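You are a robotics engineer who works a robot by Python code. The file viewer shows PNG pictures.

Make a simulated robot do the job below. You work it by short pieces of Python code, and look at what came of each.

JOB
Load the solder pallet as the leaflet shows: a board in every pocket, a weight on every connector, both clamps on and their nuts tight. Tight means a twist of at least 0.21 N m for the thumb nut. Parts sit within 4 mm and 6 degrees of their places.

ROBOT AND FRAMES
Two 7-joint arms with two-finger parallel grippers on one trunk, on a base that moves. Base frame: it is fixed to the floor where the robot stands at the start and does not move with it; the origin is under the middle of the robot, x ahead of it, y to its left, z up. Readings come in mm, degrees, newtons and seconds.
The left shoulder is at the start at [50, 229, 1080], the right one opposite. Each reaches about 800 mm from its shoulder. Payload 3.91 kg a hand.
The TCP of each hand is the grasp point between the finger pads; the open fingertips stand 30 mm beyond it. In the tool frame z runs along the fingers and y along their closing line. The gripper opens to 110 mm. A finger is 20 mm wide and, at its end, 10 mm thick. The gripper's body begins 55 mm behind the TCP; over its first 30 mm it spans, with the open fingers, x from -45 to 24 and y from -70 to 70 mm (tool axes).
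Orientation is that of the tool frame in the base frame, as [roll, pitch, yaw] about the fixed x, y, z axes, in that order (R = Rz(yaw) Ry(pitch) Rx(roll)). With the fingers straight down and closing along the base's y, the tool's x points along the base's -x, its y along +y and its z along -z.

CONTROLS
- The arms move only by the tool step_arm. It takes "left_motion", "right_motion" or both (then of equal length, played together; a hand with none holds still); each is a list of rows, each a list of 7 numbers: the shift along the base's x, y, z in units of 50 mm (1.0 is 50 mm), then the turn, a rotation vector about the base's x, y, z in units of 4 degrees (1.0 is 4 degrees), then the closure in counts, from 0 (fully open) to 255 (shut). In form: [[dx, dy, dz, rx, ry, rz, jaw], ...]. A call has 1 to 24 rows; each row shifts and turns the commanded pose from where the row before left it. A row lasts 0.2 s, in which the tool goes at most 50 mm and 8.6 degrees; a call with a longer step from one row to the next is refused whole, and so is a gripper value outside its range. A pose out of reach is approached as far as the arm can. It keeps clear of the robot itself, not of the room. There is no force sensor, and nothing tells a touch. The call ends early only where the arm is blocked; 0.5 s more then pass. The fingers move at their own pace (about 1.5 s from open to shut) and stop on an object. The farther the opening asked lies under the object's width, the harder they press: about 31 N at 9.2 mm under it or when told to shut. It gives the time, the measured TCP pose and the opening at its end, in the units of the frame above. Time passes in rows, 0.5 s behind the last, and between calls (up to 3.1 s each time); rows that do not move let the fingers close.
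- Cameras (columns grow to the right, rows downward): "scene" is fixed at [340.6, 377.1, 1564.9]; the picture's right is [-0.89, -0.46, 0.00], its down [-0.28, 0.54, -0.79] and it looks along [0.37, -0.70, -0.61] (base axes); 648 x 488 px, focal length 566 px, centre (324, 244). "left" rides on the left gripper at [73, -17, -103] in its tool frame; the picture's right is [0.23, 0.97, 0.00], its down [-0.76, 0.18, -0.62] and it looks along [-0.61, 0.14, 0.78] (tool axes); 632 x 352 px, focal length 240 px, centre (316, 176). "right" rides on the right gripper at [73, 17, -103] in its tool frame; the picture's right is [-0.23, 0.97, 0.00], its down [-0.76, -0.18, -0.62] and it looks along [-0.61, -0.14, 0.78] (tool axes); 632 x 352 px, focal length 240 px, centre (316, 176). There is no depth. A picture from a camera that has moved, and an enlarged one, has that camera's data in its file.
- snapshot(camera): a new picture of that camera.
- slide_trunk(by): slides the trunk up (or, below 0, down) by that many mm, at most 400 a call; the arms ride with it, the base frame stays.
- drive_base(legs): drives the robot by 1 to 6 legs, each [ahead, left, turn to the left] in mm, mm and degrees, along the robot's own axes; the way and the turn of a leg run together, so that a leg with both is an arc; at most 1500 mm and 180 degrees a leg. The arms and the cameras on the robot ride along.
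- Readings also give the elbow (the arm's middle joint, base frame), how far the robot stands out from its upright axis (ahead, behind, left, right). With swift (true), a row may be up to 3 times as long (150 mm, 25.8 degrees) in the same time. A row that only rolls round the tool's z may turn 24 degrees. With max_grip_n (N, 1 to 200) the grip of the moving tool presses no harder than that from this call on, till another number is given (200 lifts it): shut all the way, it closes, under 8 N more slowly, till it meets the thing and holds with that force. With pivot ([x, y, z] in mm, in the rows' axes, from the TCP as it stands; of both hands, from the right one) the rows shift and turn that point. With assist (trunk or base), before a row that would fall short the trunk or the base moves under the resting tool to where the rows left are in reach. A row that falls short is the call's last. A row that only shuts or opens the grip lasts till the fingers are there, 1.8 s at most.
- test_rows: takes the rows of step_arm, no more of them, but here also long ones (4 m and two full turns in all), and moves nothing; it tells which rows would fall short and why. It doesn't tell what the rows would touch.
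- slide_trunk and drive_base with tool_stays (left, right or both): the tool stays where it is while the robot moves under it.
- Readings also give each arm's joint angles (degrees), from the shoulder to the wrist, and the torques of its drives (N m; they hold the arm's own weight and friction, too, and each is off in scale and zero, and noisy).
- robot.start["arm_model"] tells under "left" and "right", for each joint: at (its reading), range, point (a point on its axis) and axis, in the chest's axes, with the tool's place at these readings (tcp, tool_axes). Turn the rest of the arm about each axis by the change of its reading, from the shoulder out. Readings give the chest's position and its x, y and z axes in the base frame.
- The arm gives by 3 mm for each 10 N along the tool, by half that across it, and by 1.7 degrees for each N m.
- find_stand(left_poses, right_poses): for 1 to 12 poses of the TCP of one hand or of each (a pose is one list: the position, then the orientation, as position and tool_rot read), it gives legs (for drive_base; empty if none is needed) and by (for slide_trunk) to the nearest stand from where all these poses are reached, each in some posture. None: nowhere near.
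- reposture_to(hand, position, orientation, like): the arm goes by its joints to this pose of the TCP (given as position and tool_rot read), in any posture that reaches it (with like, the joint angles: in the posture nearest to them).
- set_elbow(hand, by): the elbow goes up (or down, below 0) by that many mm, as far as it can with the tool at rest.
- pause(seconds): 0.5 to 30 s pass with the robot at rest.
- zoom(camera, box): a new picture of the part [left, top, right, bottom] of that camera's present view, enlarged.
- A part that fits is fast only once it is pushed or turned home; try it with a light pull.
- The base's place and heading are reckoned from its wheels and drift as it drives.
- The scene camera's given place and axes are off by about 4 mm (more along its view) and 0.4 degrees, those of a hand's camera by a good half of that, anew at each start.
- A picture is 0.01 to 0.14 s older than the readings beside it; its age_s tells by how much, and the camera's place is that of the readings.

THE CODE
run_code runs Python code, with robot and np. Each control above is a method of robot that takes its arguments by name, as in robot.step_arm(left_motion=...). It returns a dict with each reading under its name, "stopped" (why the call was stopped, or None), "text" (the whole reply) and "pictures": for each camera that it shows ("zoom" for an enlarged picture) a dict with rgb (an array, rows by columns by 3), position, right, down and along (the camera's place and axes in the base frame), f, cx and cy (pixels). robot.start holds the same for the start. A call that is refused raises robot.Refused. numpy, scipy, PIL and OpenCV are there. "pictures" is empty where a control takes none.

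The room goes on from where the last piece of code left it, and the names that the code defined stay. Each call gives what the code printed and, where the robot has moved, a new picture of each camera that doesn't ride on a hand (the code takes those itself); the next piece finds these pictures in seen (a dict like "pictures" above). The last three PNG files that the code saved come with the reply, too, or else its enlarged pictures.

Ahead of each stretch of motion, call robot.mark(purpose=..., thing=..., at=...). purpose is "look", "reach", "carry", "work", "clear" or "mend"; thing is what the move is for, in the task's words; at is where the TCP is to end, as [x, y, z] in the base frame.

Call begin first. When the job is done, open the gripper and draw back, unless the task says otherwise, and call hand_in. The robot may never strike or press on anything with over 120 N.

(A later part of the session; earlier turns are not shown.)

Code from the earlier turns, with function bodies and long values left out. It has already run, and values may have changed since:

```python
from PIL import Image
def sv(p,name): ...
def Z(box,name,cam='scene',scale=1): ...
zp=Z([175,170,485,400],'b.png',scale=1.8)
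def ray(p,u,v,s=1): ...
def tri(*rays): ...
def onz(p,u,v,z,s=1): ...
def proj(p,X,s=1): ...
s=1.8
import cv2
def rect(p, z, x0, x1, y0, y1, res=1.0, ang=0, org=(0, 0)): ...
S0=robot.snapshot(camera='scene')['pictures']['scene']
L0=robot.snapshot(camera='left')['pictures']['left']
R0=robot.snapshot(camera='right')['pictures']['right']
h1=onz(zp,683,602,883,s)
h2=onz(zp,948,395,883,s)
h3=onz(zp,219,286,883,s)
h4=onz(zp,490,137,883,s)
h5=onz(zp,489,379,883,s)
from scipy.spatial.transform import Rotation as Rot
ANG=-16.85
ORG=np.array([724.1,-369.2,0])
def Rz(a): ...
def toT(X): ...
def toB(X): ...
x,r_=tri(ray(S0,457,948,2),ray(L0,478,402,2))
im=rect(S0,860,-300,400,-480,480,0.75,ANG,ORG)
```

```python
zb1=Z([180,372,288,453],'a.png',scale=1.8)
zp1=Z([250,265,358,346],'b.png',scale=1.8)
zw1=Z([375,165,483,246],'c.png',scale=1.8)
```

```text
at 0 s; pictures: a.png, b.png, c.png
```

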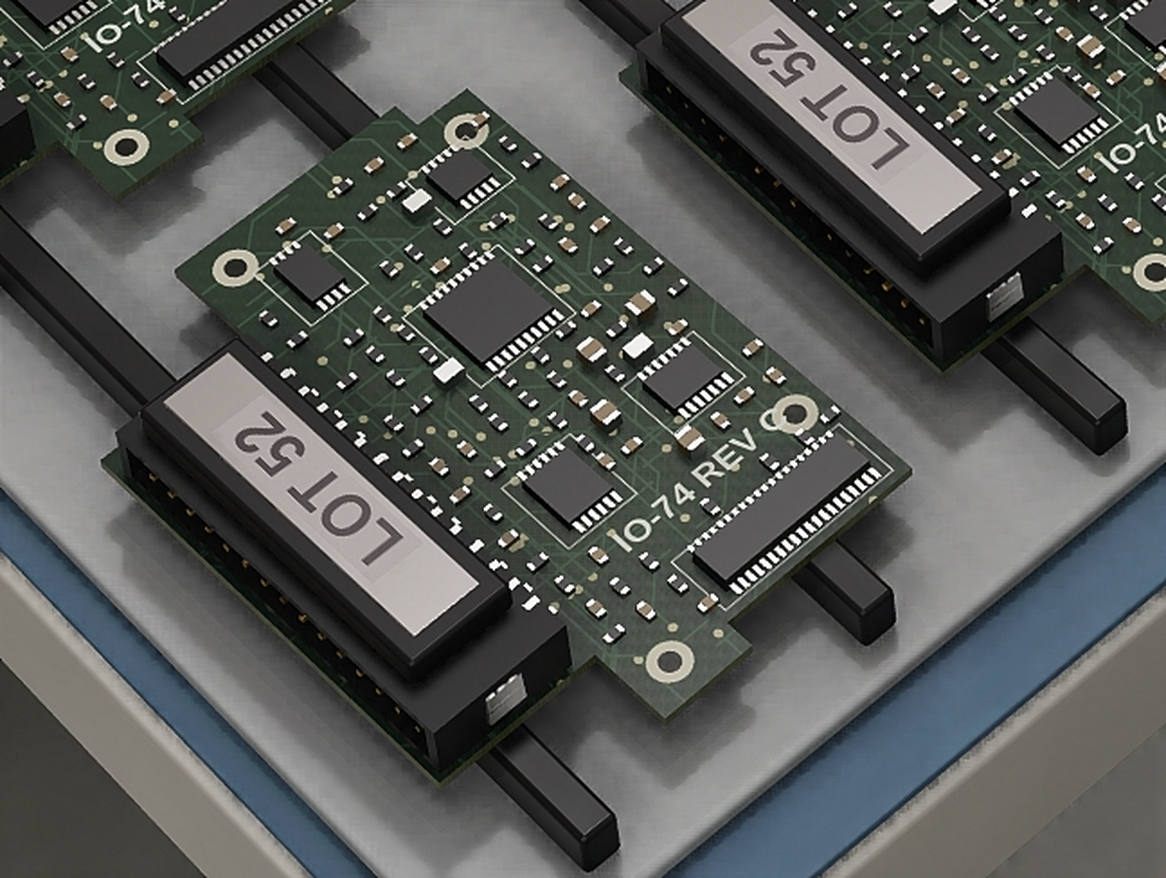

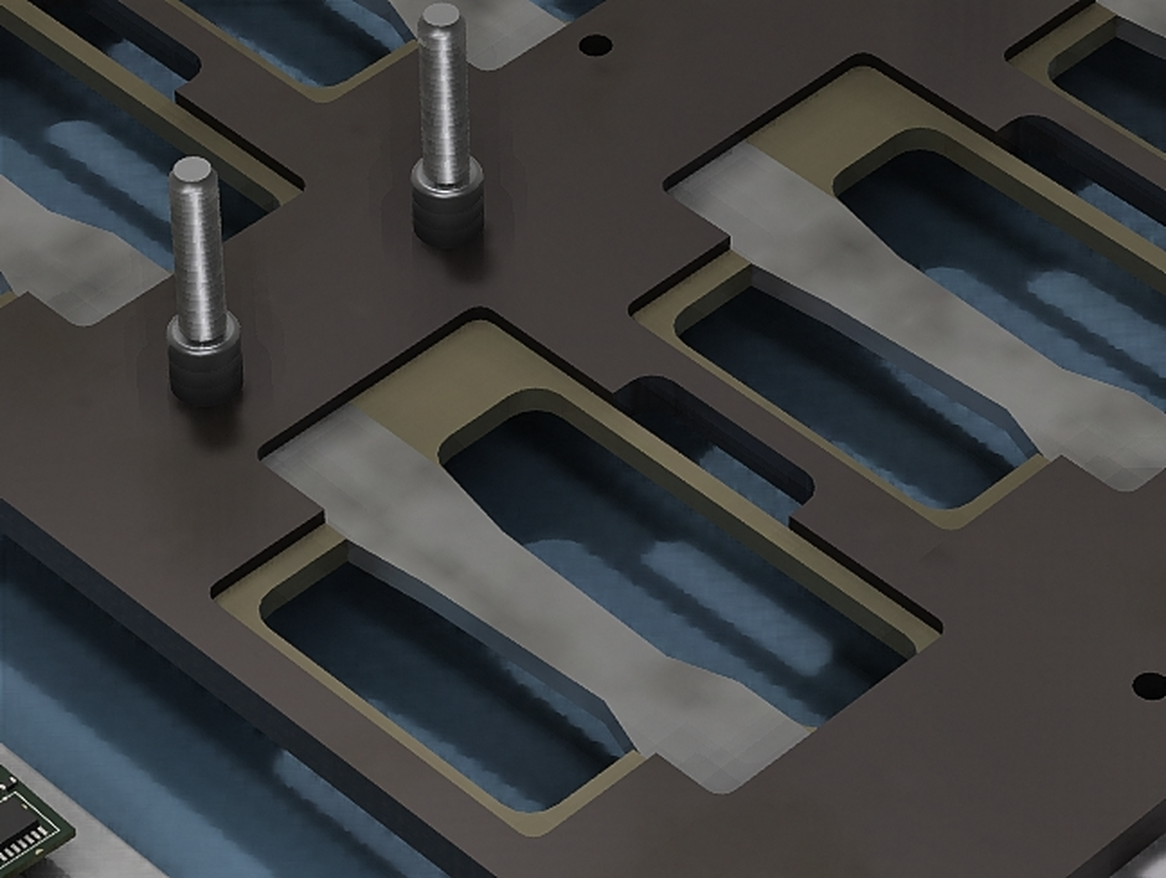

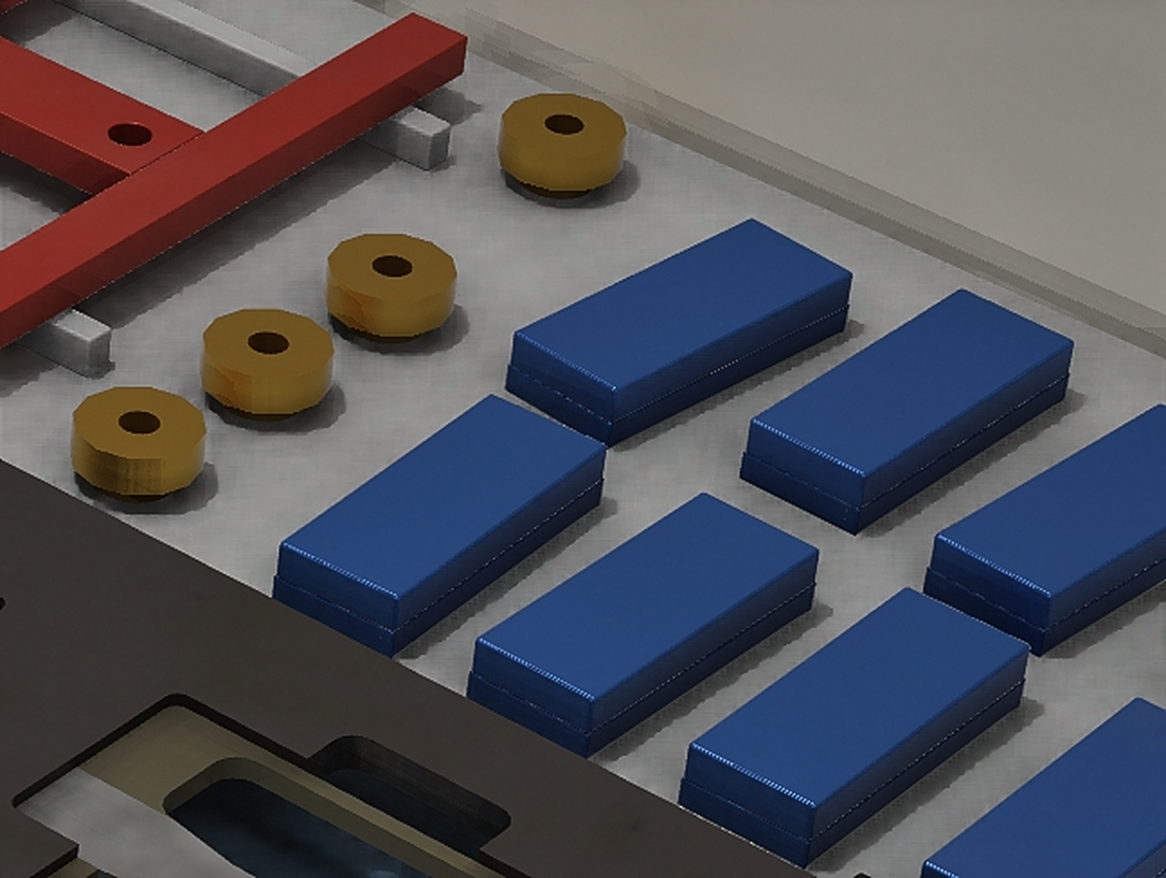

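```python
def T_(p,u,v,z,s=1.8): return toT(onz(p,u,v,z,s))
def vert(p,ub,vb,ut,vt,zb,s=1.8):
    B=onz(p,ub,vb,zb,s); o,d=ray(p,ut,vt,s)
    t=((B-o)[:2]@d[:2])/(d[:2]@d[:2]); return (o+t*d)[2]-zb
print('rail h',vert(zb1,586,871,585,838,850),'housing',vert(zb1,441,768,436,730,860),'cap',vert(zb1,412,681,410,660,871))
print('stud',vert(zp1,206,384,192,168,883),'collar',vert(zp1,206,384,203,335,883),'pocket depth',vert(zp1,325,524,324,510,880))
print('weight',vert(zw1,856,534,865,478,850),'skirt',vert(zw1,856,534,859,508,850))
zP=860
for n,uv in dict(a=(175,270),b=(396,106),c=(467,88),d=(913,470),e=(751,643),f=(666,717),g=(597,656),h=(441,780),i=(101,461),H1=(235,268),H2=(466,131),H3=(795,414),H4=(670,661)).items(): print(n,T_(zb1,*uv,zP))
for n,uv in dict(a=(436,730),b=(567,622),c=(117,433)).items(): print('hous',n,T_(zb1,*uv,871))
for n,uv in dict(a=(410,662),b=(512,586),c=(140,410),d=(236,338)).items(): print('cap',n,T_(zb1,*uv,876))
for n,uv in dict(a=(254,456),b=(478,301),c=(948,627),d=(720,799),e=(657,753),f=(533,842),g=(205,592),h=(324,510)).items(): print('pocket',n,T_(zp1,*uv,883))
for uv in [(962,288),(1075,341),(865,478),(749,420)]: print('w',T_(zw1,*uv,868))
for uv in [(563,124),(392,265),(268,342),(139,421),(500,128),(626,128)]: print('nut',T_(zw1,*uv,867))
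```

```text
rail h 7.262333962484718 housing 8.357969609581346 cap 4.505346702250449
stud 46.377769470919475 collar 10.755394244392164 pocket depth 3.087377391392806
weight 13.853745250322504 skirt 6.412514538269534
a [-70.5 356.1 860. ]
b [-69.5 317.1 860. ]
c [-74.2 308.  860. ]
d [-169.2  305.4  860. ]
e [-174.3  338.   860. ]
f [-175.   352.8  860. ]
g [-161.3  353.4  860. ]
h [-161.4  379.1  860. ]
i [-89.4 381.6 860. ]
H1 [-76.2 350.  860. ]
H2 [-80.3 312.8 860. ]
H3 [-150.8  310.8  860. ]
H4 [-168.8  347.2  860. ]
hous a [-161.7  378.6  871. ]
hous b [-161.1  356.9  871. ]
hous c [-94.9 381.  871. ]
cap a [-154.4  376.5  876. ]
cap b [-154.8  360.3  876. ]
cap c [-97.6 378.3 876. ]
cap d [-97.3 362.5 876. ]
pocket a [-27.  160.4 883. ]
pocket b [-25.9 110.4 883. ]
pocket c [-132.1  110.3  883. ]
pocket d [-132.2  160.3  883. ]
pocket e [-118.8  160.4  883. ]
pocket f [-118.4  185.9  883. ]
pocket g [-44.3 185.9 883. ]
pocket h [-44.1 160.8 883. ]
w [ -42.1 -406.7  868. ]
w [ -70.6 -405.7  868. ]
w [ -68.2 -331.9  868. ]
w [ -39.1 -333.1  868. ]
nut [  59.5 -403.8  867. ]
nut [  50.7 -330.7  867. ]
nut [  50.8 -288.3  867. ]
nut [  51.1 -246.1  867. ]
nut [  68.4 -392.6  867. ]
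nut [  48.6 -412.1  867. ]
at 0 s; pictures: none, as the robot has not moved
```

```python
from scipy.optimize import least_squares
AM=robot.start['arm_model']
def fk(hand,q):
    m=AM[hand]; R=np.eye(3); t=np.zeros(3); pts=[]
    for i in range(7):
        p=np.array(m['point'][i]); a=np.array(m['axis'][i]); a=a/np.linalg.norm(a)
        pts.append(R@p+t)
        Ri=Rot.from_rotvec(a*np.radians(q[i]-m['at'][i])).as_matrix()
        t=R@(p-Ri@p)+t; R=R@Ri
    return R@np.array(m['tcp'])+t, R@np.array(m['tool_axes']).T, np.array(pts)
def ik(hand,P,Rt,q0,w=0.02,qref=None):
    m=AM[hand]; lo,hi=np.array(m['range']).T
    qref=np.array(q0 if qref is None else qref)
    def f(q):
        p,R,_=fk(hand,q)
        return np.r_[p-P,200*Rot.from_matrix(R@Rt.T).as_rotvec(),w*(q-qref)]
    r=least_squares(f,np.clip(q0,lo+.5,hi-.5),bounds=(lo,hi))
    return r.x,np.linalg.norm(r.fun[:6])
def Rdown(yaw):  # yaw 0: camera toward the robot (tool x = -x)
    return Rz(yaw)@np.diag([-1.,1,-1])
for h in ('left','right'):
    p,R,pts=fk(h,np.zeros(7)); print(h,p,'\n',R,'\n',pts)
def pose(Xt,yaw): 
    return list(toB(Xt))+list(Rot.from_matrix(Rdown(yaw+ANG)).as_euler('xyz',degrees=True))
lp=[pose(x,0) for x in ([250,370,895],[250,275,960],[-125,370,895],[70,-105,915],[-80,-105,915],[70,173,915])]
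r=robot.find_stand(left_poses=lp); print(r['text'])
rp=[pose([285,-330,895],0),pose([-160,-370,885],-90),pose([70,173,930],0),pose([-80,173,930],0),pose([59,-404,885],-90)]
r=robot.find_stand(right_poses=rp); print(r['text'])
r=robot.find_stand(left_poses=lp,right_poses=rp); print(r['text'])
```

```text
left [  50.1  229.1 -800.1] 
 [[-1. -0.  0.]
 [-0.  1.  0.]
 [-0.  0. -1.]] 
 [[  50.   164.6    0. ]
 [  50.   229.     0. ]
 [  50.   229.   -93. ]
 [  70.   229.  -310. ]
 [  50.   229.  -406.1]
 [  50.1  229.  -610.1]
 [  50.2  229.1 -665.1]]
right [  50.  -229.  -800.1] 
 [[-1.  0.  0.]
 [ 0.  1.  0.]
 [-0.  0. -1.]] 
 [[  50.  -164.6    0. ]
 [  50.  -229.     0. ]
 [  50.  -229.   -93. ]
 [  70.  -229.  -310. ]
 [  50.  -228.9 -406.1]
 [  49.9 -228.9 -610.1]
 [  49.9 -229.  -665.1]]
legs: [[300.0, -225.0, 0.0], [0.0, 0.0, -60.0]]
by: 0.0
legs: [[375.0, -225.0, 0.0]]
by: 0.0
legs: None
by: None
at 0 s; pictures: scene
```

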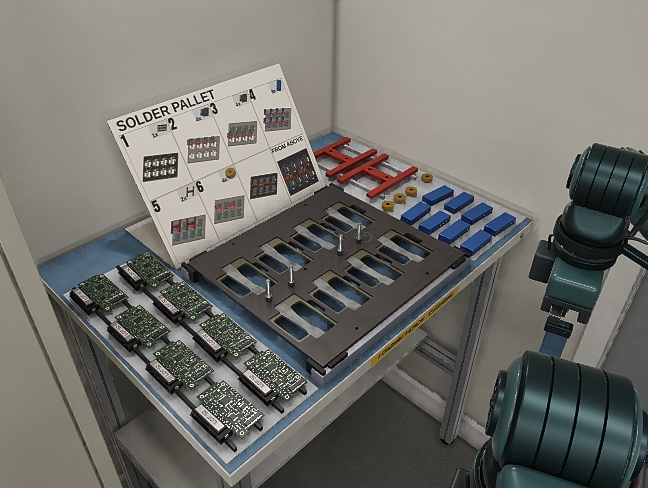

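```python
r=robot.test_rows(left_motion=[[2,0,-2,0,0,0,0],[2,0,-2,0,0,0,0]]); print(r)
r=robot.test_rows(left_motion=[[2,0,-2,0,0,0,0],[5,0,-2,0,0,0,0]]); print(r['text'])
print([a for a in dir(robot) if not a.startswith('_')])
print(robot.start['text'])
```

```text
{'stopped': None, 'text': 'every row is in reach', 'every row is in reach': '', 'pictures': {}}
left hand would fall short: row 2 (row 2: the arm is stretched; short by 5.0 mm and 0.0 degrees; no clear posture reaches the last pose from here; it does with the base 100.0 mm ahead and 0.0 to the left; it does with the tool turned by [0.0, -15.0, 0.0] degrees about the base axes; with assist the robot looks for a place from which the rows are in reach)
['Refused', 'start']
time_s: 0.0
left_position: [310.3, 166.9, 1129.7]
left_tool_rot: [179.9, 0.1, -179.8]
left_gripper_width: 110.2
left_joint angles: [113.4, 43.7, -67.2, 115.7, -54.8, 115.2, -96.4]
left_joint torques: [9.39, -1.19, 3.85, -2.63, -0.07, -0.1, 0.09]
left_elbow: [262.8, 430.1, 1181.0]
right_position: [311.6, -165.1, 1095.4]
right_tool_rot: [-179.9, -0.1, 180.0]
right_gripper_width: 110.0
right_joint angles: [104.6, 43.6, -62.7, 120.2, -59.5, 115.2, -93.8]
right_joint torques: [10.34, -1.48, 4.89, -2.51, 0.06, 0.04, 0.06]
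right_elbow: [278.7, -431.5, 1146.9]
trunk travel left (down, up): [-300.0, 203.0]
robot x, y, heading: [1.5, 1.0, 0.0]
stands out: [357.0, 295.0, 498.0, 499.0]
chest position: [0.3, -0.9, 1079.7]
chest axes: [[1.0, 0.0, 0.0], [0.0, 1.0, 0.0], [0.0, 0.0, 1.0]]
at 0 s; pictures: scene
```

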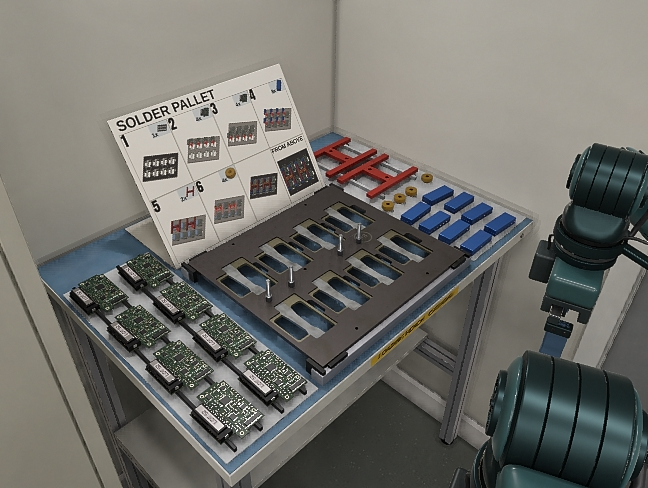

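```python
def mosaic(cam,x0,y0,x1,y1):
    base=robot.snapshot(camera=cam)['pictures'][cam]
    H,W=base['rgb'].shape[:2]
    k=6
    big=cv2.resize(base['rgb'],(W*k,H*k),interpolation=cv2.INTER_CUBIC)
    bw,bh=W/k,H/k
    nx=int(np.ceil((x1-x0)/(bw-4))); ny=int(np.ceil((y1-y0)/(bh-4)))
    for i in range(nx):
        for j in range(ny):
            l=min(x0+i*(bw-4),W-bw); t=min(y0+j*(bh-4),H-bh)
            p=robot.zoom(camera=cam,box=[l,t,l+bw,t+bh])['pictures']['zoom']
            a=base['f']*k/p['f']
            M=np.array([[a,0,base['cx']*k-a*p['cx']+0.5*a-0.5],[0,a,base['cy']*k-a*p['cy']+0.5*a-0.5]])
            w=cv2.warpAffine(p['rgb'],M,(W*k,H*k),flags=cv2.INTER_CUBIC)
            m=np.zeros(p['rgb'].shape[:2],np.uint8); m[4:-4,4:-4]=1
            m=cv2.warpAffine(m,M,(W*k,H*k),flags=cv2.INTER_NEAREST)>0
            big[m]=w[m]
    out=dict(base); out.update(rgb=big,f=base['f']*k,cx=base['cx']*k,cy=base['cy']*k)
    return out
import time
t=time.time()
SM=mosaic('scene',55,120,545,465); print(time.time()-t, S0['f'],S0['cx'],S0['cy'])
def grid(im,x0,x1,y0,y1,res,step=20):
    im=im.copy()
    for x in np.arange(np.ceil(x0/step)*step,x1,step):
        r=int(round((x1-x)/res)); cv2.line(im,(0,r),(8,r),(255,255,0),1); cv2.putText(im,str(int(x)),(10,r+4),0,0.35,(255,255,0))
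    for y in np.arange(np.ceil(y0/step)*step,y1,step):
        c=int(round((y1-y)/res)); cv2.line(im,(c,0),(c,8),(255,255,0),1); cv2.putText(im,str(int(y)),(c-10,20),0,0.35,(255,255,0))
    return im
def RT(p,z,x0,x1,y0,y1,res,name,step=20):
    im=rect(p,z,x0,x1,y0,y1,res,ANG,ORG)
    Image.fromarray(grid(im,x0,x1,y0,y1,res,step)).save(name); return im
RT(SM,860,-200,320,200,400,0.5,'a.png')
RT(SM,883,-200,200,-220,220,0.4,'b.png')
RT(SM,865,-200,380,-460,-190,0.5,'c.png');
```

```text
22.416786909103394 565.8 324.0 244.0
at 0 s; pictures: a.png, b.png, c.png
```

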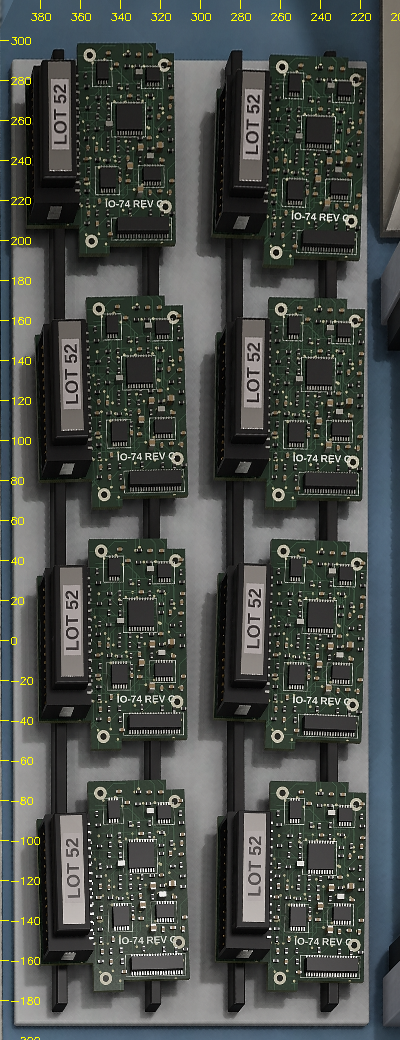

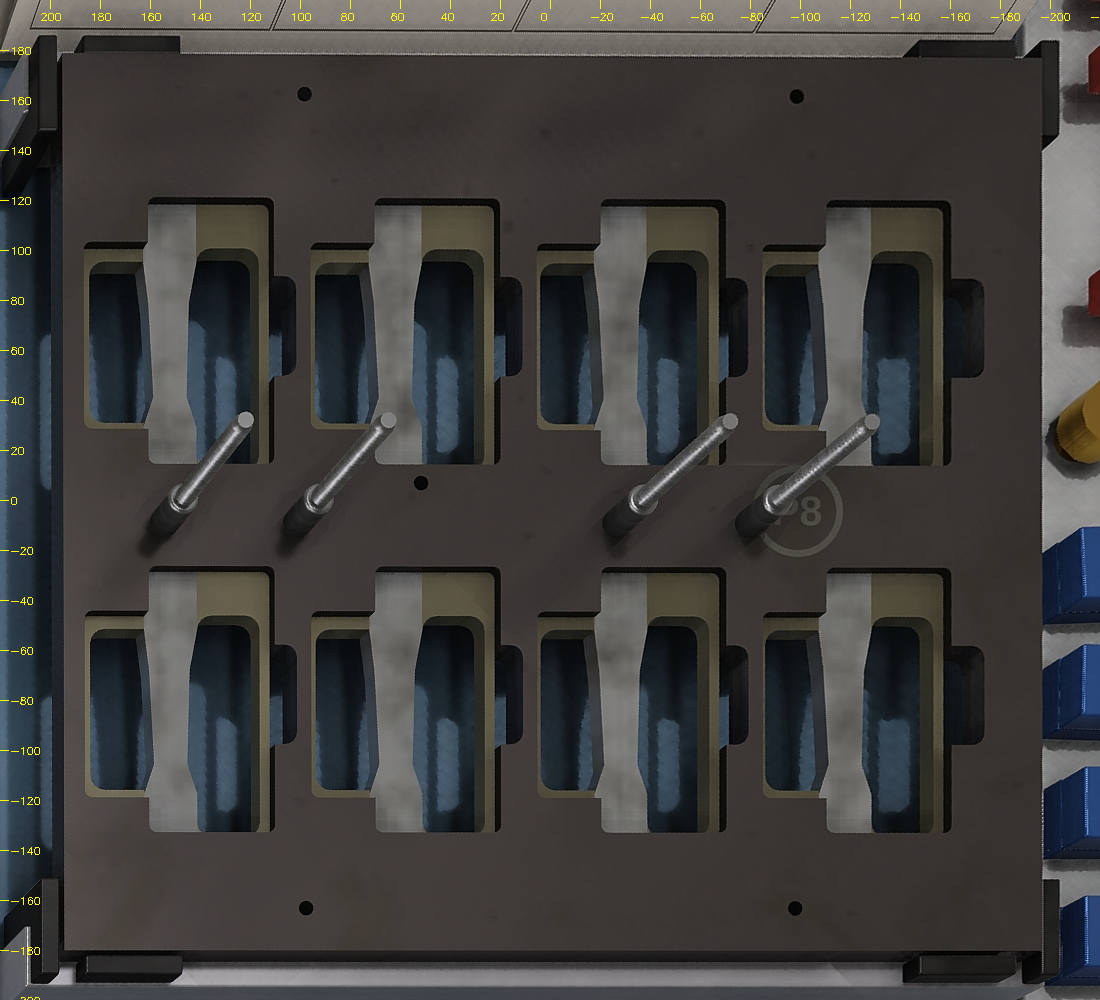

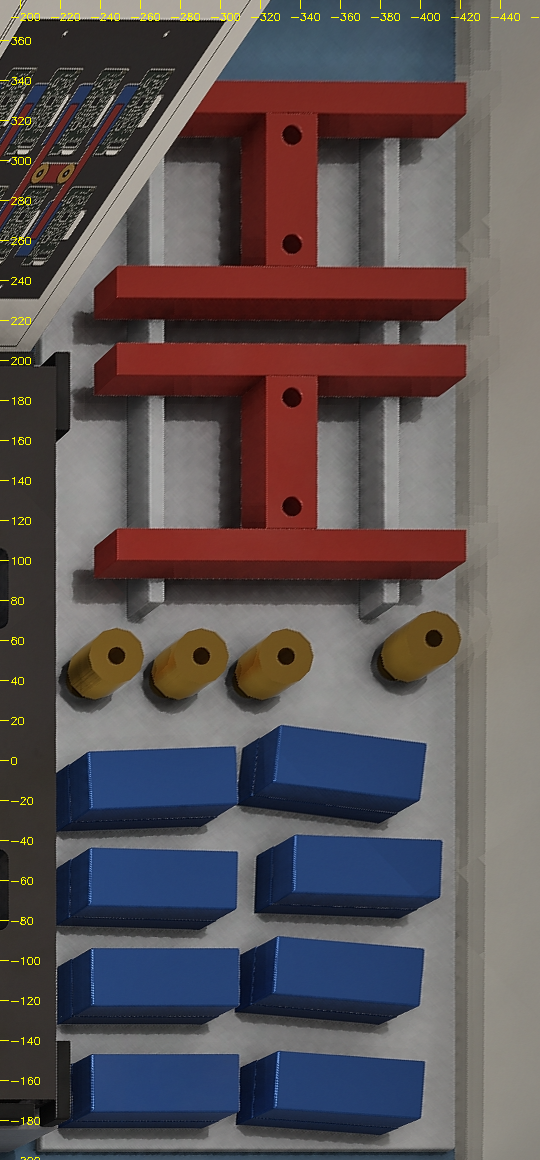

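```python
def show(r):
    for h in ('left','right'):
        print(h,'T',toT(r[h+'_position']),'rot',r[h+'_tool_rot'],'w',r[h+'_gripper_width'],'q',r[h+'_joint angles'],'elbowT',toT(r[h+'_elbow']))
    xy=r['robot x, y, heading']
    print('t',r['time_s'],'stop',r['stopped'],'baseT',toT([xy[0],xy[1],0])[:2],round(xy[2]-ANG,1),'out',r['stands out'],'chest z',r['chest position'][2])
robot.mark(purpose='reach',thing='board',at=[float(v) for v in toB([241,374,1000])])
last=robot.slide_trunk(by=195,tool_stays='both'); show(last); print(last['text'])
```

```text
left T [-551.3  392.4 1127.6] rot [179.9, 0.1, -179.8] w 110.2 q [90.9, 51.8, -81.0, 134.9, -82.8, 96.5, -96.3] elbowT [-691.7  660.3 1284.4]
right T [-454.4   77.  1094.8] rot [-179.9, -0.2, 180.0] w 110.0 q [80.5, 51.0, -77.7, 135.2, -90.7, 97.7, -96.5] elbowT [-420.6 -219.7 1244.3]
t 3.5 stop None baseT [-798.9  144.8] 16.9 out [356.0, 295.0, 523.0, 521.0] chest z 1275.7
time_s: 3.5
left_position: [310.2, 166.2, 1127.6]
left_tool_rot: [179.9, 0.1, -179.8]
left_gripper_width: 110.2
left_joint angles: [90.9, 51.8, -81.0, 134.9, -82.8, 96.5, -96.3]
left_joint torques: [9.84, 0.43, 4.48, -0.39, 0.01, -0.03, 0.1]
left_elbow: [253.5, 463.2, 1284.4]
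right_position: [311.5, -163.8, 1094.8]
right_tool_rot: [-179.9, -0.2, 180.0]
right_gripper_width: 110.0
right_joint angles: [80.5, 51.0, -77.7, 135.2, -90.7, 97.7, -96.5]
right_joint torques: [10.46, 0.24, 5.67, 0.72, 0.11, 0.12, 0.11]
right_elbow: [257.9, -457.6, 1244.3]
trunk travel left (down, up): [-495.0, 8.0]
robot x, y, heading: [1.5, 1.0, 0.0]
stands out: [356.0, 295.0, 523.0, 521.0]
chest position: [0.1, 0.4, 1275.7]
chest axes: [[1.0, 0.0, 0.0001], [0.0, 1.0, 0.0], [-0.0001, 0.0, 1.0]]
at 4 s; pictures: scene
```

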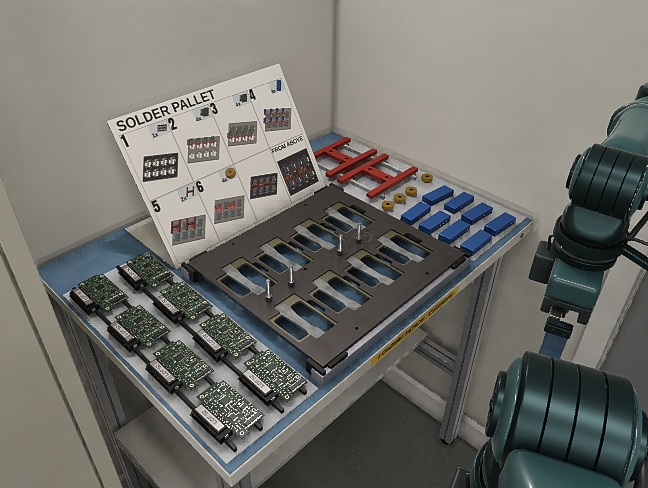

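```python
def jac(hand,q):
    m=AM[hand]; R=np.eye(3); t=np.zeros(3); P=[];A=[]
    for i in range(7):
        p=np.array(m['point'][i]); a=np.array(m['axis'][i]); a=a/np.linalg.norm(a)
        P.append(R@p+t);A.append(R@a)
        Ri=Rot.from_rotvec(a*np.radians(q[i]-m['at'][i])).as_matrix()
        t=R@(p-Ri@p)+t; R=R@Ri
    x=R@np.array(m['tcp'])+t; P=np.array(P);A=np.array(A)
    return np.vstack([np.cross(A,x-P).T,A.T*200]),x,R@np.array(m['tool_axes']).T,P
def track(hand,q,Pt,Rt,n=20):
    q=np.array(q,float); lo,hi=np.array(AM[hand]['range']).T
    _,x0,R0_,_=jac(hand,q); rv=Rot.from_matrix(Rt@R0_.T).as_rotvec(); out=[]
    for k in range(1,n+1):
        xt=x0+(Pt-x0)*k/n; Rk=Rot.from_rotvec(rv*k/n).as_matrix()@R0_
        for it in range(3):
            J,x,R,P=jac(hand,q)
            e=np.r_[xt-x,200*Rot.from_matrix(Rk@R.T).as_rotvec()]
            for _ in range(2):
                dq=np.degrees(J.T@np.linalg.solve(J@J.T+4*np.eye(6),e))
                bad=((q+dq>hi)&(dq>0))|((q+dq<lo)&(dq<0))
                if not bad.any(): break
                J=J.copy();J[:,bad]=0
            q=np.clip(q+dq,lo,hi)
        out.append((q.copy(),P,np.linalg.norm(e)))
    return q,out
for h in ('left','right'):
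    q,o=track(h,AM[h]['at'],np.array(AM[h]['tcp'])-[0,0,196],Rdown(0)); print(q,o[-1][1][3]+[0,0,1276],last[h+'_joint angles'])
# swivel family
def family(hand,P,Rt,q0):
    q,_=ik(hand,P,Rt,q0); res=[]
    lo,hi=np.array(AM[hand]['range']).T
    for sg in (1,-1):
        qq=q.copy();prev=None
        for k in range(60):
            J,x,R,Pp=jac(hand,qq); nvec=np.linalg.svd(J)[2][-1]
            if prev is None: nvec=nvec*sg*np.sign(nvec[2])
            elif nvec@prev<0: nvec=-nvec
            prev=nvec; qq=qq+nvec*8
            for it in range(2):
                J,x,R,Pp=jac(hand,qq); e=np.r_[P-x,200*Rot.from_matrix(Rt@R.T).as_rotvec()]
                qq=qq+np.degrees(np.linalg.pinv(J)@e)
            if (qq<lo).any() or (qq>hi).any(): break
            res.append((sg*(k+1),qq.copy(),Pp[3]))
    return sorted(res,key=lambda a:a[0])
for k,q,e in family('right',np.array([330,-300,-280.]),Rdown(0),last['right_joint angles'])[::2]: print(k,q,e)
```

```text
[ 90.9  51.8 -80.9 134.9 -82.7  96.5 -96.5] [ 257.1  460.5 1282.4] [90.9, 51.8, -81.0, 134.9, -82.8, 96.5, -96.3]
[ 80.7  51.1 -77.8 135.2 -90.7  97.6 -96.5] [ 258.  -457.8 1246.2] [80.5, 51.0, -77.7, 135.2, -90.7, 97.7, -96.5]
-10 [ 120.    67.9 -144.4  128.2  -97.8   62.8 -123. ] [ 168.7 -511.8   49.8]
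-8 [ 110.8   71.5 -133.2  128.2  -99.7   67.7 -123.9] [ 159.6 -518.4   26.9]
-6 [ 100.8   73.8 -121.6  128.2 -101.1   71.5 -124.6] [ 152.9 -522.     8.9]
-4 [  90.4   75.2 -110.   128.2 -102.4   74.6 -125.3] [ 147.6 -523.9   -6.2]
-2 [  79.8   75.8  -98.4  128.2 -103.5   77.3 -126. ] [ 143.  -524.7  -19.7]
1 [  63.9   75.8  -80.9  128.2 -105.1   81.2 -127. ] [ 136.8 -524.7  -39. ]
3 [  53.4   75.1  -69.3  128.2 -106.3   83.9 -127.7] [ 132.7 -523.8  -52.6]
5 [  43.1   73.7  -57.7  128.2 -107.6   87.  -128.7] [ 128.2 -521.8  -68.1]
7 [  33.1   71.4  -46.2  128.2 -109.4   90.7 -129.9] [ 123.1 -518.2  -86.9]
9 [  23.9   67.6  -35.   128.2 -111.7   95.4 -131.7] [ 117.1 -511.3 -111. ]
11 [  16.3   62.   -24.7  128.2 -115.1  101.6 -134.4] [ 110.4 -498.7 -141.8]
13 [  11.    54.5  -16.   128.2 -119.9  108.9 -138.3] [ 104.1 -478.1 -177.6]
at 4 s; pictures: none, as the robot has not moved
```

```python
def T2C(Xt,st):  # st=(cx,cy,theta,zchest)
    return (np.array(Xt,float)-[st[0],st[1],st[3]])@Rz(st[2])
def C2T(Xc,st): return np.array(Xc,float)@Rz(st[2]).T+[st[0],st[1],st[3]]
def clear(P,st):
    Pt=C2T(P,st); a=np.linspace(0,1,8)[:,None]
    pts=np.vstack([Pt[1]+(Pt[3]-Pt[1])*a,Pt[3]+(Pt[5]-Pt[3])*a])
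    rad=np.r_[np.full(8,63),np.linspace(63,50,8)]
    cab=np.hypot(np.maximum(-25-pts[:,0],0),np.maximum(495-pts[:,1],0))-rad
    wall=pts[:,1]+450-rad
    tab=np.hypot(np.maximum(-198-pts[:,0],0),np.maximum(pts[:,2]-890,0))-rad
    return np.array([cab.min(),wall.min(),tab.min()])
def sim(hand,q,st,way,n=8,verbose=False):
    worst=np.full(3,1e9);err=0;qs=[];els=[]
    for w in way:
        q,o=track(hand,q,T2C(w[:3],st),Rz(-st[2])@Rdown(w[3]),n)
        for qq,P,e in o: worst=np.minimum(worst,clear(P,st)); err=max(err,e); qs.append(qq); els.append(C2T(P[3],st))
        if verbose: print(w,q,C2T(o[-1][1][3],st),clear(o[-1][1],st),round(o[-1][2],1))
    qs=np.array(qs)
    return q,worst,err,qs.min(0),qs.max(0)
CB={(i,j):np.array([x,y]) for i,x in enumerate([238,116,-4,-126]) for j,y in enumerate([369,279])}
PK={(i,j):np.array([x,173-90.3*j]) for i,x in enumerate([65.7,-81.6]) for j in range(4)}
def boardway(pairs):
    way=[]
    for b,p in pairs:
        b=CB[b];p=PK[p]
        way+= [[*b,960,0],[*b,893,0],[*b,960,0],[*p,975,0],[*p,915,0],[*p,975,0]]
    return way
far=[((0,0),(0,0)),((0,1),(0,1)),((1,0),(0,2)),((1,1),(0,3))]
near=[((2,0),(1,0)),((2,1),(1,1)),((3,0),(1,2)),((3,1),(1,3))]
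for st in [(-420,40,-15,1276),(-420,20,-20,1276),(-440,20,-25,1276),(-460,20,-35,1276),(-400,60,-10,1276),(-440,40,-20,1220)]:
    q,_=track('left',last['left_joint angles'],T2C([100,330,1020],st),Rz(-st[2])@Rdown(0))
    r1=sim('left',q,st,boardway(far)); r2=sim('left',r1[0],st,boardway(near))
    print(st,'S',C2T([50,229,0],st),'\n far',*r1[1:],'\n near',*r2[1:])
```

```text
(-420, 40, -15, 1276) S [-312.4  248.3 1276. ] 
 far [ -6.9 302.1 142.7] 35.264626277256596 [  43.9    3.8 -105.9   35.2 -122.8   65.7 -171.5] [  77.9   72.2  -60.4  105.5  -75.9   96.9 -106.3] 
 near [ 28.  302.1 107.7] 0.271867735353757 [  17.5    4.1  -76.3   83.5 -135.2   46.6 -136.5] [  61.2  108.4  -56.4  143.9 -101.5  111.1  -84.9]
(-420, 20, -20, 1276) S [-294.7  218.1 1276. ] 
 far [  1.1 302.1 143. ] 32.95589541489091 [  38.4   14.8 -100.4   41.6 -122.9   65.3 -171.8] [  77.4   82.7  -59.   110.7  -78.9   97.1 -102.9] 
 near [ 31.1 302.1  93.3] 18.695075785645347 [ -16.    12.1  -79.    92.6 -136.2   33.6 -140. ] [ 58.  118.7 -19.5 143.8 -96.3 113.3 -83.7]
(-440, 20, -25, 1276) S [-297.9  206.4 1276. ] 
 far [ -9.1 302.1 143. ] 120.45309879176473 [  25.9   23.  -109.3   41.2 -127.7   58.8 -172. ] [  78.1   88.1   -9.7  110.3  -73.1   89.8 -100. ] 
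 near [ 30.8 302.1 115.8] 14.434704910530337 [  21.    20.1 -100.9   93.7 -134.3   34.4 -142.9] [ 66.  121.  -58.3 143.7 -94.9 107.5 -77.3]
(-460, 20, -35, 1276) S [-287.7  178.9 1276. ] 
 far [-55.6 337.6 123.9] 267.1438320771009 [ -66.    71.7 -137.2   42.9 -111.    20.5 -172. ] [ 96.9 147.   36.  112.9 -33.3  82.4 -95.4] 
 near [ 37.5 302.1 143. ] 17.576151618637983 [ -65.2   36.2 -103.6  106.  -154.2    6.  -155.3] [ 60.5 139.9  30.  144.  -69.7  96.6 -50.7]
(-400, 60, -10, 1276) S [-311.   276.8 1276. ] 
 far [-24.5 302.1 143. ] 0.0635939927424949 [  67.8   -5.7  -95.2   38.4 -108.    65.1 -168.8] [  78.4   66.1  -87.8  104.2  -92.1   83.3 -100.7] 
 near [ -7.6 302.1 143. ] 4.739797274755421 [  61.3   -2.3 -112.3   78.3 -132.7   56.  -131.1] [  76.4   99.   -92.1  143.6 -102.4   88.8  -72.1]
(-440, 40, -20, 1220) S [-314.7  238.1 1220. ] 
 far [ -5.5 302.1 143. ] 0.08083446300684557 [  71.4   13.9  -92.7   41.7 -102.    69.  -171.5] [  83.    81.1  -85.   108.3  -89.2   88.3 -100.8] 
 near [ 16.4 302.1  84.8] 27.543920110217513 [   9.    10.1 -104.3   87.8 -125.7   55.6 -140.2] [ 81.6 119.8 -26.6 144.  -95.4 113.7 -76.1]
at 4 s; pictures: none, as the robot has not moved
```

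```python
for st in [(-420,40,-15,1276),(-420,0,-15,1276),(-400,20,-10,1276),(-380,0,0,1276)]:
    print('=====',st,'S',C2T([50,229,0],st))
    q,_=track('left',last['left_joint angles'],T2C([150,330,980],st),Rz(-st[2])@Rdown(0))
    fam=family('left',T2C([150,330,980],st),Rz(-st[2])@Rdown(0),q)
    fam=[f for f in fam if C2T(f[2],st)[2]<1230]
    for k,qq,e in fam[::3]:
        r1=sim('left',qq,st,boardway(far),4); r2=sim('left',r1[0],st,boardway(near),4)
        print(k,qq,C2T(e,st),'\n   far',*r1[1:],'\n   near',*r2[1:])
```

```text
312.4  248.3 1276. ]
2 [  66.6   64.9  -76.8   83.6  -98.8   80.8 -146.7] [-108.   475.6 1220.9] 
   far [-11.6 302.1 138.4] 30.745528363815517 [  67.2    0.1 -135.1   37.4  -98.6   49.7 -171. ] [ 105.7   68.5  -76.4  105.5  -67.5   80.6 -100.8] 
   near [  8.5 302.1 143. ] 6.866504605412239 [  89.1   -0.1 -146.8   92.8 -132.    48.  -139.7] [ 117.9  119.9 -116.3  143.9  -81.7   81.2  -65.1]
5 [  54.    62.6  -58.7   83.6 -105.4   86.9 -148.1] [-114.1  472.  1191.8] 
   far [ -9.6 302.1 143. ] 36.6839417299518 [  55.7    5.1  -92.9   34.6 -109.7   63.4 -172. ] [  76.1   73.2  -58.8  105.5  -89.4   86.7 -101.4] 
   near [ 12.3 302.1 143. ] 2.7655190016093654 [  57.1    7.7 -110.4   92.8 -131.7   50.7 -136.6] [  74.9  107.6  -90.   143.9 -101.7   89.9  -72.9]
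8 [  43.    58.   -40.9   83.6 -113.4   93.8 -150.5] [-119.9  461.8 1158.3] 
   far [ -9.8 302.1 143. ] 38.61637879325619 [  46.     5.1  -93.7   34.7 -120.7   63.1 -172. ] [  76.5   73.2  -41.7  105.5  -89.4   93.3 -101.3] 
   near [ 11.6 302.1 143. ] 2.7278809100272503 [  58.8    7.6 -111.7   92.8 -131.7   50.9 -136.6] [  75.5  107.7  -91.2  143.9 -101.7   88.8  -72.5]
11 [  35.1   50.8  -24.5   83.6 -123.7  101.6 -154.8] [-124.9  441.3 1120.8] 
   far [ -9.8 302.1 143. ] 38.85487093569429 [  39.1    5.1  -93.8   34.7 -129.3   63.1 -172. ] [  76.6   73.2  -26.1  105.5  -89.4  100.1 -101.2] 
   near [ 11.6 302.1 143. ] 2.723746871165427 [  59.     7.6 -111.8   92.8 -131.7   50.9 -136.6] [  75.6  107.7  -91.3  143.9 -101.7   88.6  -72.4]
14 [  30.9   41.5  -10.3   83.6 -136.4  109.2 -161.4] [-127.4  408.7 1084.8] 
   far [ -9.8 302.1 140.3] 39.11336176379428 [  35.2    5.1  -93.9   34.7 -139.2   63.  -172. ] [  76.6   73.2  -12.2  105.5  -89.3  106.7 -101.2] 
   near [ 11.5 302.1 143. ] 2.718973262375533 [  59.2    7.6 -112.    92.8 -131.7   50.9 -136.6] [  75.6  107.7  -91.5  143.9 -101.7   88.5  -72.3]
===== (-420, 0, -15, 1276) S [-312.4  208.3 1276. ]
2 [  66.1   68.3  -76.8   81.   -97.2   79.6 -152.7] [-120.8  447.7 1226.4] 
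   far [-15.8 302.1  85. ] 197.15861012619087 [  56.8    9.9 -147.    39.5  -99.3   25.  -172. ] [  95.7   74.5  -66.9  106.9  -48.7   79.7 -100.2] 
   near [ 32.4 302.1 143. ] 5.174591879091985 [  88.7    7.3 -146.5   99.9 -129.6   51.4 -150.3] [ 115.4  125.5 -116.2  142.9  -90.8   81.6  -66.3]
5 [  53.2   66.3  -58.5   81.  -103.4   85.1 -153.7] [-126.1  445.1 1200.4] 
   far [-10.7 302.1 108.7] 215.74106578562257 [  21.6    6.2 -147.    39.4 -139.5   54.7 -171.7] [ 113.6   65.5  -13.4  106.9  -42.5  109.5 -114.2] 
   near [ 35.2 419.8 117.9] 156.4761035429766 [ -66.    25.2  -48.7   99.9 -131.8   15.3 -144.4] [ 41.6 147.   50.  143.4 -79.1 110.  -64.7]
8 [  41.9   62.   -40.5   81.  -110.9   91.5 -155.6] [-131.   436.8 1169.4] 
   far [ -4.2 302.1 122.2] 122.12434147070923 [  45.3   12.4 -108.2   38.2 -117.5   66.7 -171.9] [  84.1   75.5  -41.3  106.9  -74.5   92.3 -104. ] 
   near [ 41.2 302.1 122.8] 7.730557617177228 [  17.    14.3  -87.5   99.9 -130.1   41.6 -144.5] [ 62.5 112.7 -52.9 142.9 -97.9 106.1 -79.8]
11 [  33.6   55.1  -23.6   81.  -120.9   99.  -159.3] [-134.7  419.2 1133.1] 
   far [-23.  302.1 143. ] 137.99014738567024 [  29.5    4.6 -147.    38.4 -149.7   45.6 -171.8] [ 113.1   69.5    5.5  106.9  -34.3   98.  -102.3] 
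   near [ 32.9 302.1 143. ] 5.042627969400707 [  88.2    7.6 -146.1   99.9 -129.6   48.5 -149.5] [ 122.   124.3 -115.7  142.9  -78.4   79.8  -66.5]
14 [  29.5   46.    -8.9   81.  -133.4  106.8 -165.4] [-135.3  389.6 1096.4] 
   far [ -2.4 302.1 102.3] 148.51389985237344 [  28.9    8.5 -106.1   38.1 -135.1   67.2 -172. ] [  83.9   70.5  -11.4  106.9  -75.8  105.  -110.8] 
   near [ 38.8 419.8  99.3] 173.1830971094314 [ -66.    28.9  -53.4   99.9 -136.8   20.9 -143.8] [ 46.6 147.   49.9 143.4 -86.7 112.8 -65.1]
===== (-400, 20, -10, 1276) S [-311.   236.8 1276. ]
1 [  71.4   61.6  -82.8   83.4  -97.7   79.8 -148.1] [-110.7  469.  1225.8] 
   far [ -2.4 302.1 143. ] 109.7414180707479 [  54.2    2.6 -103.9   38.7 -116.5   68.9 -171.1] [  78.    68.9  -55.6  106.3  -79.5   92.2 -104. ] 
   near [ 33.2 302.1 115. ] 4.317182010166632 [  28.8    3.1  -89.1   95.4 -132.4   49.8 -139.4] [  64.7  105.3  -67.   143.8 -102.4  108.6  -82.2]
4 [  59.    59.9  -64.7   83.4 -104.7   86.2 -149.4] [-117.1  465.7 1195.1] 
   far [ -4.  302.1 143. ] 55.60504869979916 [  60.4    2.6 -100.3   39.  -107.2   63.  -171.4] [  78.2   69.5  -64.9  106.3  -82.    85.9 -100.9] 
   near [ 16.8 302.1 143. ] 3.3230217879083734 [  67.5    4.3 -118.1   95.4 -131.5   52.7 -139.2] [  78.   106.2  -95.5  143.8 -101.9   84.4  -70.8]
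7 [  47.9   55.8  -47.    83.4 -112.7   93.2 -151.7] [-122.9  455.8 1161.2] 
   far [ -2.5 302.1 143. ] 104.29029584853534 [  50.5    2.6 -104.2   38.1 -117.1   68.8 -171.1] [  78.1   68.9  -47.7  106.3  -79.2   92.6 -103.9] 
   near [ 32.7 302.1 117.2] 4.27480118071373 [  29.8    3.3  -89.9   95.4 -131.8   49.9 -139.4] [  65.1  105.3  -68.1  143.8 -102.4  108.   -81.9]
10 [  39.2   49.2  -30.4   83.4 -122.7  100.9 -155.8] [-127.5  436.3 1124.1] 
   far [  0.9 302.1 143. ] 41.19402761459416 [  40.5    0.8  -89.8   35.6 -128.1   72.7 -172. ] [  72.8   66.   -31.8  106.3  -89.6  101.1 -108.2] 
   near [ 35.9 302.1 114.8] 7.66499441055603 [   8.9    4.   -83.9   95.4 -133.2   47.  -139.7] [  56.2  108.6  -42.1  143.8 -103.1  108.5  -80.6]
13 [  34.    40.5  -15.7   83.4 -135.1  108.5 -162.2] [-129.4  405.1 1088.3] 
   far [ -2.2 302.1 143. ] 39.26040888397544 [  38.1    2.4  -82.6   34.9 -138.    70.6 -171.7] [  70.1   68.6  -17.5  106.3  -95.1  106.  -104.6] 
   near [ 33.6 302.1 104.6] 4.544084340638301 [  23.5    2.1  -85.1   95.4 -135.4   49.4 -139.4] [  63.   105.5  -61.4  143.8 -102.5  111.5  -83.9]
16 [  32.    30.8   -3.1   83.4 -149.4  114.7 -170.8] [-127.7  364.8 1060.3] 
   far [ -6.5 302.1 125.3] 57.757036801372045 [  36.4    0.2 -120.2   34.9 -146.    55.5 -171.9] [ 94.3  67.6  -8.4 106.3 -76.5 109.9 -99.8] 
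   near [ 11.8 302.1 143. ] 4.912542375817925 [  87.8   -2.6 -146.9   95.4 -131.8   52.5 -142.1] [ 114.1  116.2 -113.8  143.8  -89.5   79.8  -65.5]
===== (-380, 0, 0, 1276) S [-330.  229. 1276.]
1 [  73.1   49.3  -82.8   77.2  -99.5   82.  -152.2] [-121.5  451.1 1215.1] 
   far [ -2.9 302.1 125.2] 178.19545671619053 [  62.5  -13.2 -147.    27.5 -115.    39.7 -172. ] [ 115.2   50.1  -59.2  102.1  -39.4   81.5 -105.7] 
   near [ 32.5 302.1 143. ] 3.6221133047629746 [  82.8   -7.5 -146.5   93.4 -127.3   46.1 -140.6] [ 115.5   99.  -109.6  140.3  -77.1   72.9  -71.1]
4 [  62.3   47.2  -65.2   77.2 -108.7   89.4 -154. ] [-127.9  444.3 1179.4] 
   far [-25.6 302.1 143. ] 117.6515112060595 [  46.3   -8.8 -147.    27.5 -164.    44.2 -171.8] [ 105.4   55.3   -3.6  102.1  -22.4   94.7 -103.8] 
   near [ 31.6 302.1 143. ] 3.2099777607809465 [  82.4   -7.3 -145.2   93.4 -127.3   52.9 -141.3] [ 111.2   98.2 -109.2  140.3  -90.6   71.9  -71.2]
7 [  52.8   42.8  -48.2   77.2 -119.1   97.  -157.4] [-132.6  428.9 1143.2] 
   far [ -7.2 302.1  67.4] 275.9243300184719 [  42.5   -7.2 -111.6   27.6 -127.3   68.2 -171.9] [  84.9   54.7  -49.   102.1  -73.   103.6 -110.6] 
   near [ 42.5 302.1 100.2] 1.185935774820032 [  23.7   -2.8  -84.    93.4 -134.4   57.9 -145.4] [  58.3   95.7  -59.4  140.3 -106.5  111.2  -86.7]
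10 [  45.6   36.2  -32.3   77.2 -131.   104.3 -162.6] [-135.   403.4 1108.5] 
   far [-51.1 302.1  99.9] 495.454601699796 [  49.2  -13.1 -147.    27.5 -133.7   18.8 -171.7] [ 131.7   57.4  -33.6  102.1   41.2  101.8 -105.7] 
   near [ 32.5 302.1 143. ] 3.5381300003199194 [  82.7   -7.5 -146.3   93.4 -127.3   46.2 -140.6] [ 115.3   98.9 -109.5  140.3  -77.3   72.8  -71.1]
13 [  41.    27.9  -18.1   77.2 -144.8  110.6 -169.9] [-134.1  368.8 1079.5] 
   far [-55.6 302.1  85.4] 331.20931432166327 [  33.7   -7.5 -102.9   26.1 -140.7   72.9 -171.9] [  78.3   54.   -24.9  102.1  -80.7  112.6 -111.4] 
   near [ 42.9 302.1 111.5] 1.3878842386532508 [  22.9   -3.5  -81.4   93.4 -133.7   58.1 -145.9] [  56.5   95.9  -56.9  140.3 -107.1  110.8  -88.6]
at 4 s; pictures: none, as the robot has not moved
```

```python
def boardway(pairs,yaw=180):
    way=[]
    for b,p in pairs:
        b=CB[b];p=PK[p]
        way+= [[*b,960,yaw],[*b,893,yaw],[*b,960,yaw],[*p,975,yaw],[*p,915,yaw],[*p,975,yaw]]
    return way
for st in [(-420,20,-15,1276),(-420,0,-20,1276),(-440,0,-25,1276),(-400,20,-10,1276)]:
    print('=====',st,'S',C2T([50,229,0],st))
    q,_=track('left',last['left_joint angles'],T2C([150,330,980],st),Rz(-st[2])@Rdown(0))
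    q[6]+=180
    fam=family('left',T2C([150,330,980],st),Rz(-st[2])@Rdown(180),q)
    fam=[f for f in fam if C2T(f[2],st)[2]<1170]
    for k,qq,e in fam[::3]:
        r1=sim('left',qq,st,boardway(far),8); r2=sim('left',r1[0],st,boardway(near),8)
        print(k,qq,C2T(e,st),'\n   far',*r1[1:],'\n   near',*r2[1:])
```

```text
===== (-420, 20, -15, 1276) S [-312.4  228.3 1276. ]
8 [  42.4   60.1  -40.7   82.5 -112.2   92.6   27. ] [-125.7  449.8 1163.9] 
   far [  7.1 302.  124.8] 0.18922671262190047 [  28.1    4.5  -60.4   29.6 -134.8   78.7   -0.8] [  58.8   68.1  -36.7  106.3 -108.4  105.8   68.6] 
   near [ 36.3 302.   88.8] 5.3709992176845684 [ -12.5    7.2  -70.5   87.  -137.2   30.3   39.9] [ 51.2 119.6 -18.1 143.6 -97.9 114.2  93.5]
11 [  34.3   53.   -24.    82.5 -122.2  100.3   23.1] [-130.   430.7 1126.9] 
   far [ 18.2 302.   95.3] 0.18106208980804478 [  19.     0.9  -50.5   29.6 -144.9   81.2   -2.7] [  55.2   59.4  -17.2  106.3 -118.7  112.6   63.2] 
   near [ 41.8 302.   91.2] 6.680848584723796 [ -31.8    6.5  -69.    87.  -140.5   28.2   34.1] [  45.8  121.    16.1  143.6 -108.2  114.7   92.3]
14 [  30.1   43.8   -9.6   82.5 -134.8  108.1   16.7] [-131.5  399.6 1090.5] 
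   far [ 20.2 302.   91.3] 0.16951438105714225 [  18.3    0.4  -49.2   29.6 -146.3   83.2   -5. ] [  53.3   58.   -10.7  106.3 -120.3  113.7   62.4] 
   near [ 40.9 302.   95. ] 6.155598965136046 [ -33.4    7.1  -70.5   87.  -141.9   30.1   34.7] [  47.2  119.7   16.7  143.6 -107.   114.    93.5]
17 [  29.3   33.9    2.6   82.5 -149.4  114.4    8. ] [-129.1  359.1 1062. ] 
   far [ 19.9 302.   91.9] 0.16241365263889987 [  18.4    0.5  -49.4   29.6 -155.9   84.9   -7.9] [  52.9   58.2    1.6  106.3 -120.   114.2   62.5] 
   near [ 44.  302.   97.5] 2.1521302059587804 [ -28.1    7.4  -71.    87.  -141.7   31.7   32.4] [  47.7  118.6   15.1  143.6 -110.4  114.    93.9]
===== (-420, 0, -20, 1276) S [-294.7  198.1 1276. ]
11 [  25.7   67.   -23.9   85.3 -110.9   91.8   24.7] [-130.3  438.6 1168. ] 
   far [ 14.4 302.  105.4] 0.1360399866225189 [   7.7   12.2  -51.4   36.6 -139.2   77.1   -1.7] [  48.9   75.3  -15.7  111.2 -104.6  110.2   68.4] 
   near [ 37.4 302.   89. ] 37.52297037767143 [ -26.8   14.3  -65.    95.7 -137.9   14.1   35.7] [ 43.1 127.3 -13.1 143.6 -87.5 114.1  94.2]
14 [  20.    58.    -8.4   85.3 -121.6  100.5   20.4] [-134.2  417.7 1125.9] 
   far [ 27.9 302.   86.4] 0.12120503924131885 [   3.2    9.6  -46.    36.6 -144.7   83.6   -3.7] [  46.1   62.2    2.1  111.2 -117.9  114.9   65. ] 
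   near [ 35.2 302.   93.8] 164.83210415425694 [ -66.    15.   -66.5   95.7 -139.3   11.8   27.5] [ 43.3 147.   42.4 143.6 -96.4 114.3 119.2]
17 [  19.4   47.4    4.1   85.3 -135.   109.1   13.4] [-133.6  383.2 1085.5] 
   far [ 24.7 302.   88.7] 0.10991401066294534 [   3.2    9.5  -45.8   36.6 -144.8   85.4   -6.4] [  45.3   64.7    2.5  111.2 -115.3  114.6   64.9] 
   near [ 37.8 302.   94.4] 99.42459675120158 [ -46.8   15.1  -78.3   95.7 -139.5   27.9   27.6] [  43.5  121.2   37.2  143.6 -101.2  114.    95.5]
===== (-440, 0, -25, 1276) S [-297.9  186.4 1276. ]
14 [  13.1   67.6   -8.4   83.4 -112.3   92.8   22.1] [-135.   425.5 1162.8] 
   far [ 23.4 302.  102.5] 0.2281746050418 [ -10.8   16.7  -45.6   31.4 -140.1   79.5   -5.7] [  46.1   72.3    7.1  110.6 -107.2  111.    66.9] 
   near [ 45.9 302.   98. ] 51.779104796376686 [ -66.    21.1  -63.8   96.6 -146.2    6.3   24.2] [ 42.6 147.   44.1 143.9 -96.4 111.8 124.4]
17 [  12.3   57.     4.6   83.4 -125.1  102.5   16.7] [-137.6  399.4 1116.5] 
   far [ 34.  302.   87.8] 0.19440349000626564 [  -6.3   14.2  -40.7   31.4 -144.8   82.8   -7.5] [  44.7   62.7   13.4  110.6 -117.5  114.4   63.9] 
   near [ 45.9 302.   98. ] 51.779104796376274 [ -66.    21.1  -63.8   96.6 -146.2    6.3   23.7] [ 42.6 147.   43.8 143.9 -96.4 114.  124.3]
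20 [  15.3   46.3   14.9   83.4 -139.6  110.8    8.9] [-134.5  361.3 1077.9] 
   far [ 36.3 302.   86.3] 0.17877139993302144 [  -5.4   14.7  -41.6   31.4 -148.6   84.7  -10.1] [  44.1   61.4   14.5  110.6 -118.2  114.9   64.5] 
   near [ 45.9 302.   98. ] 86.35407271241715 [ -66.    21.1  -66.3   96.6 -138.3    8.    22.9] [ 42.6 147.   43.3 144.  -96.4 113.6 117.6]
===== (-400, 20, -10, 1276) S [-311.   236.8 1276. ]
7 [  47.9   55.8  -47.    83.4 -112.7   93.2   28.3] [-122.9  455.8 1161.2] 
   far [  3.8 302.  129.4] 0.13383767781695943 [  34.9   -0.4  -65.5   32.6 -133.1   78.8    1.7] [  61.1   63.8  -44.1  106.3 -110.   104.6   69.6] 
   near [ 36.2 302.   88.6] 0.2809086962833668 [   1.5    1.3  -72.7   85.9 -137.8   44.4   39.5] [  53.5  110.3  -37.3  143.9 -103.5  114.1   92.3]
10 [  39.2   49.2  -30.4   83.4 -122.7  100.9   24.2] [-127.5  436.3 1124.1] 
   far [ 15.1 302.   95.9] 0.13054365126578152 [  25.1   -3.8  -55.    32.6 -144.2   81.8   -0.4] [  57.    56.1  -25.   106.3 -119.8  112.4   64. ] 
   near [ 39.7 302.   89.5] 0.7419608533350535 [  -9.3    2.1  -74.8   85.9 -140.    40.6   34. ] [  48.2  112.9   -7.   143.9 -108.8  114.8   94.1]
13 [  34.    40.5  -15.7   83.4 -135.1  108.5   17.9] [-129.4  405.1 1088.3] 
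   far [ 17.3 302.   91.4] 0.12468163762869422 [  24.1   -4.4  -53.6   32.6 -145.8   84.2   -3.1] [  54.7   54.7  -16.6  106.3 -121.4  113.7   63.1] 
   near [ 39.1 302.   90. ] 0.6890125802872334 [  -8.4    1.5  -73.2   85.9 -141.6   40.8   34.5] [  46.5  112.8   -8.9  143.9 -108.   114.8   92.7]
16 [  32.    30.8   -3.1   83.4 -149.4  114.7    9.2] [-127.7  364.8 1060.2] 
   far [ 16.9 302.   92.1] 0.1204529175906619 [  24.2   -4.3  -53.8   32.6 -155.1   86.1   -6.2] [  54.7   54.9   -3.9  106.3 -121.1  114.4   63.2] 
   near [ 41.4 302.   96.6] 0.3566340267400068 [ -10.6    1.6  -73.4   85.9 -141.4   43.4   32.8] [  46.7  111.    -3.4  143.9 -110.7  114.    92.9]
at 4 s; pictures: none, as the robot has not moved
```

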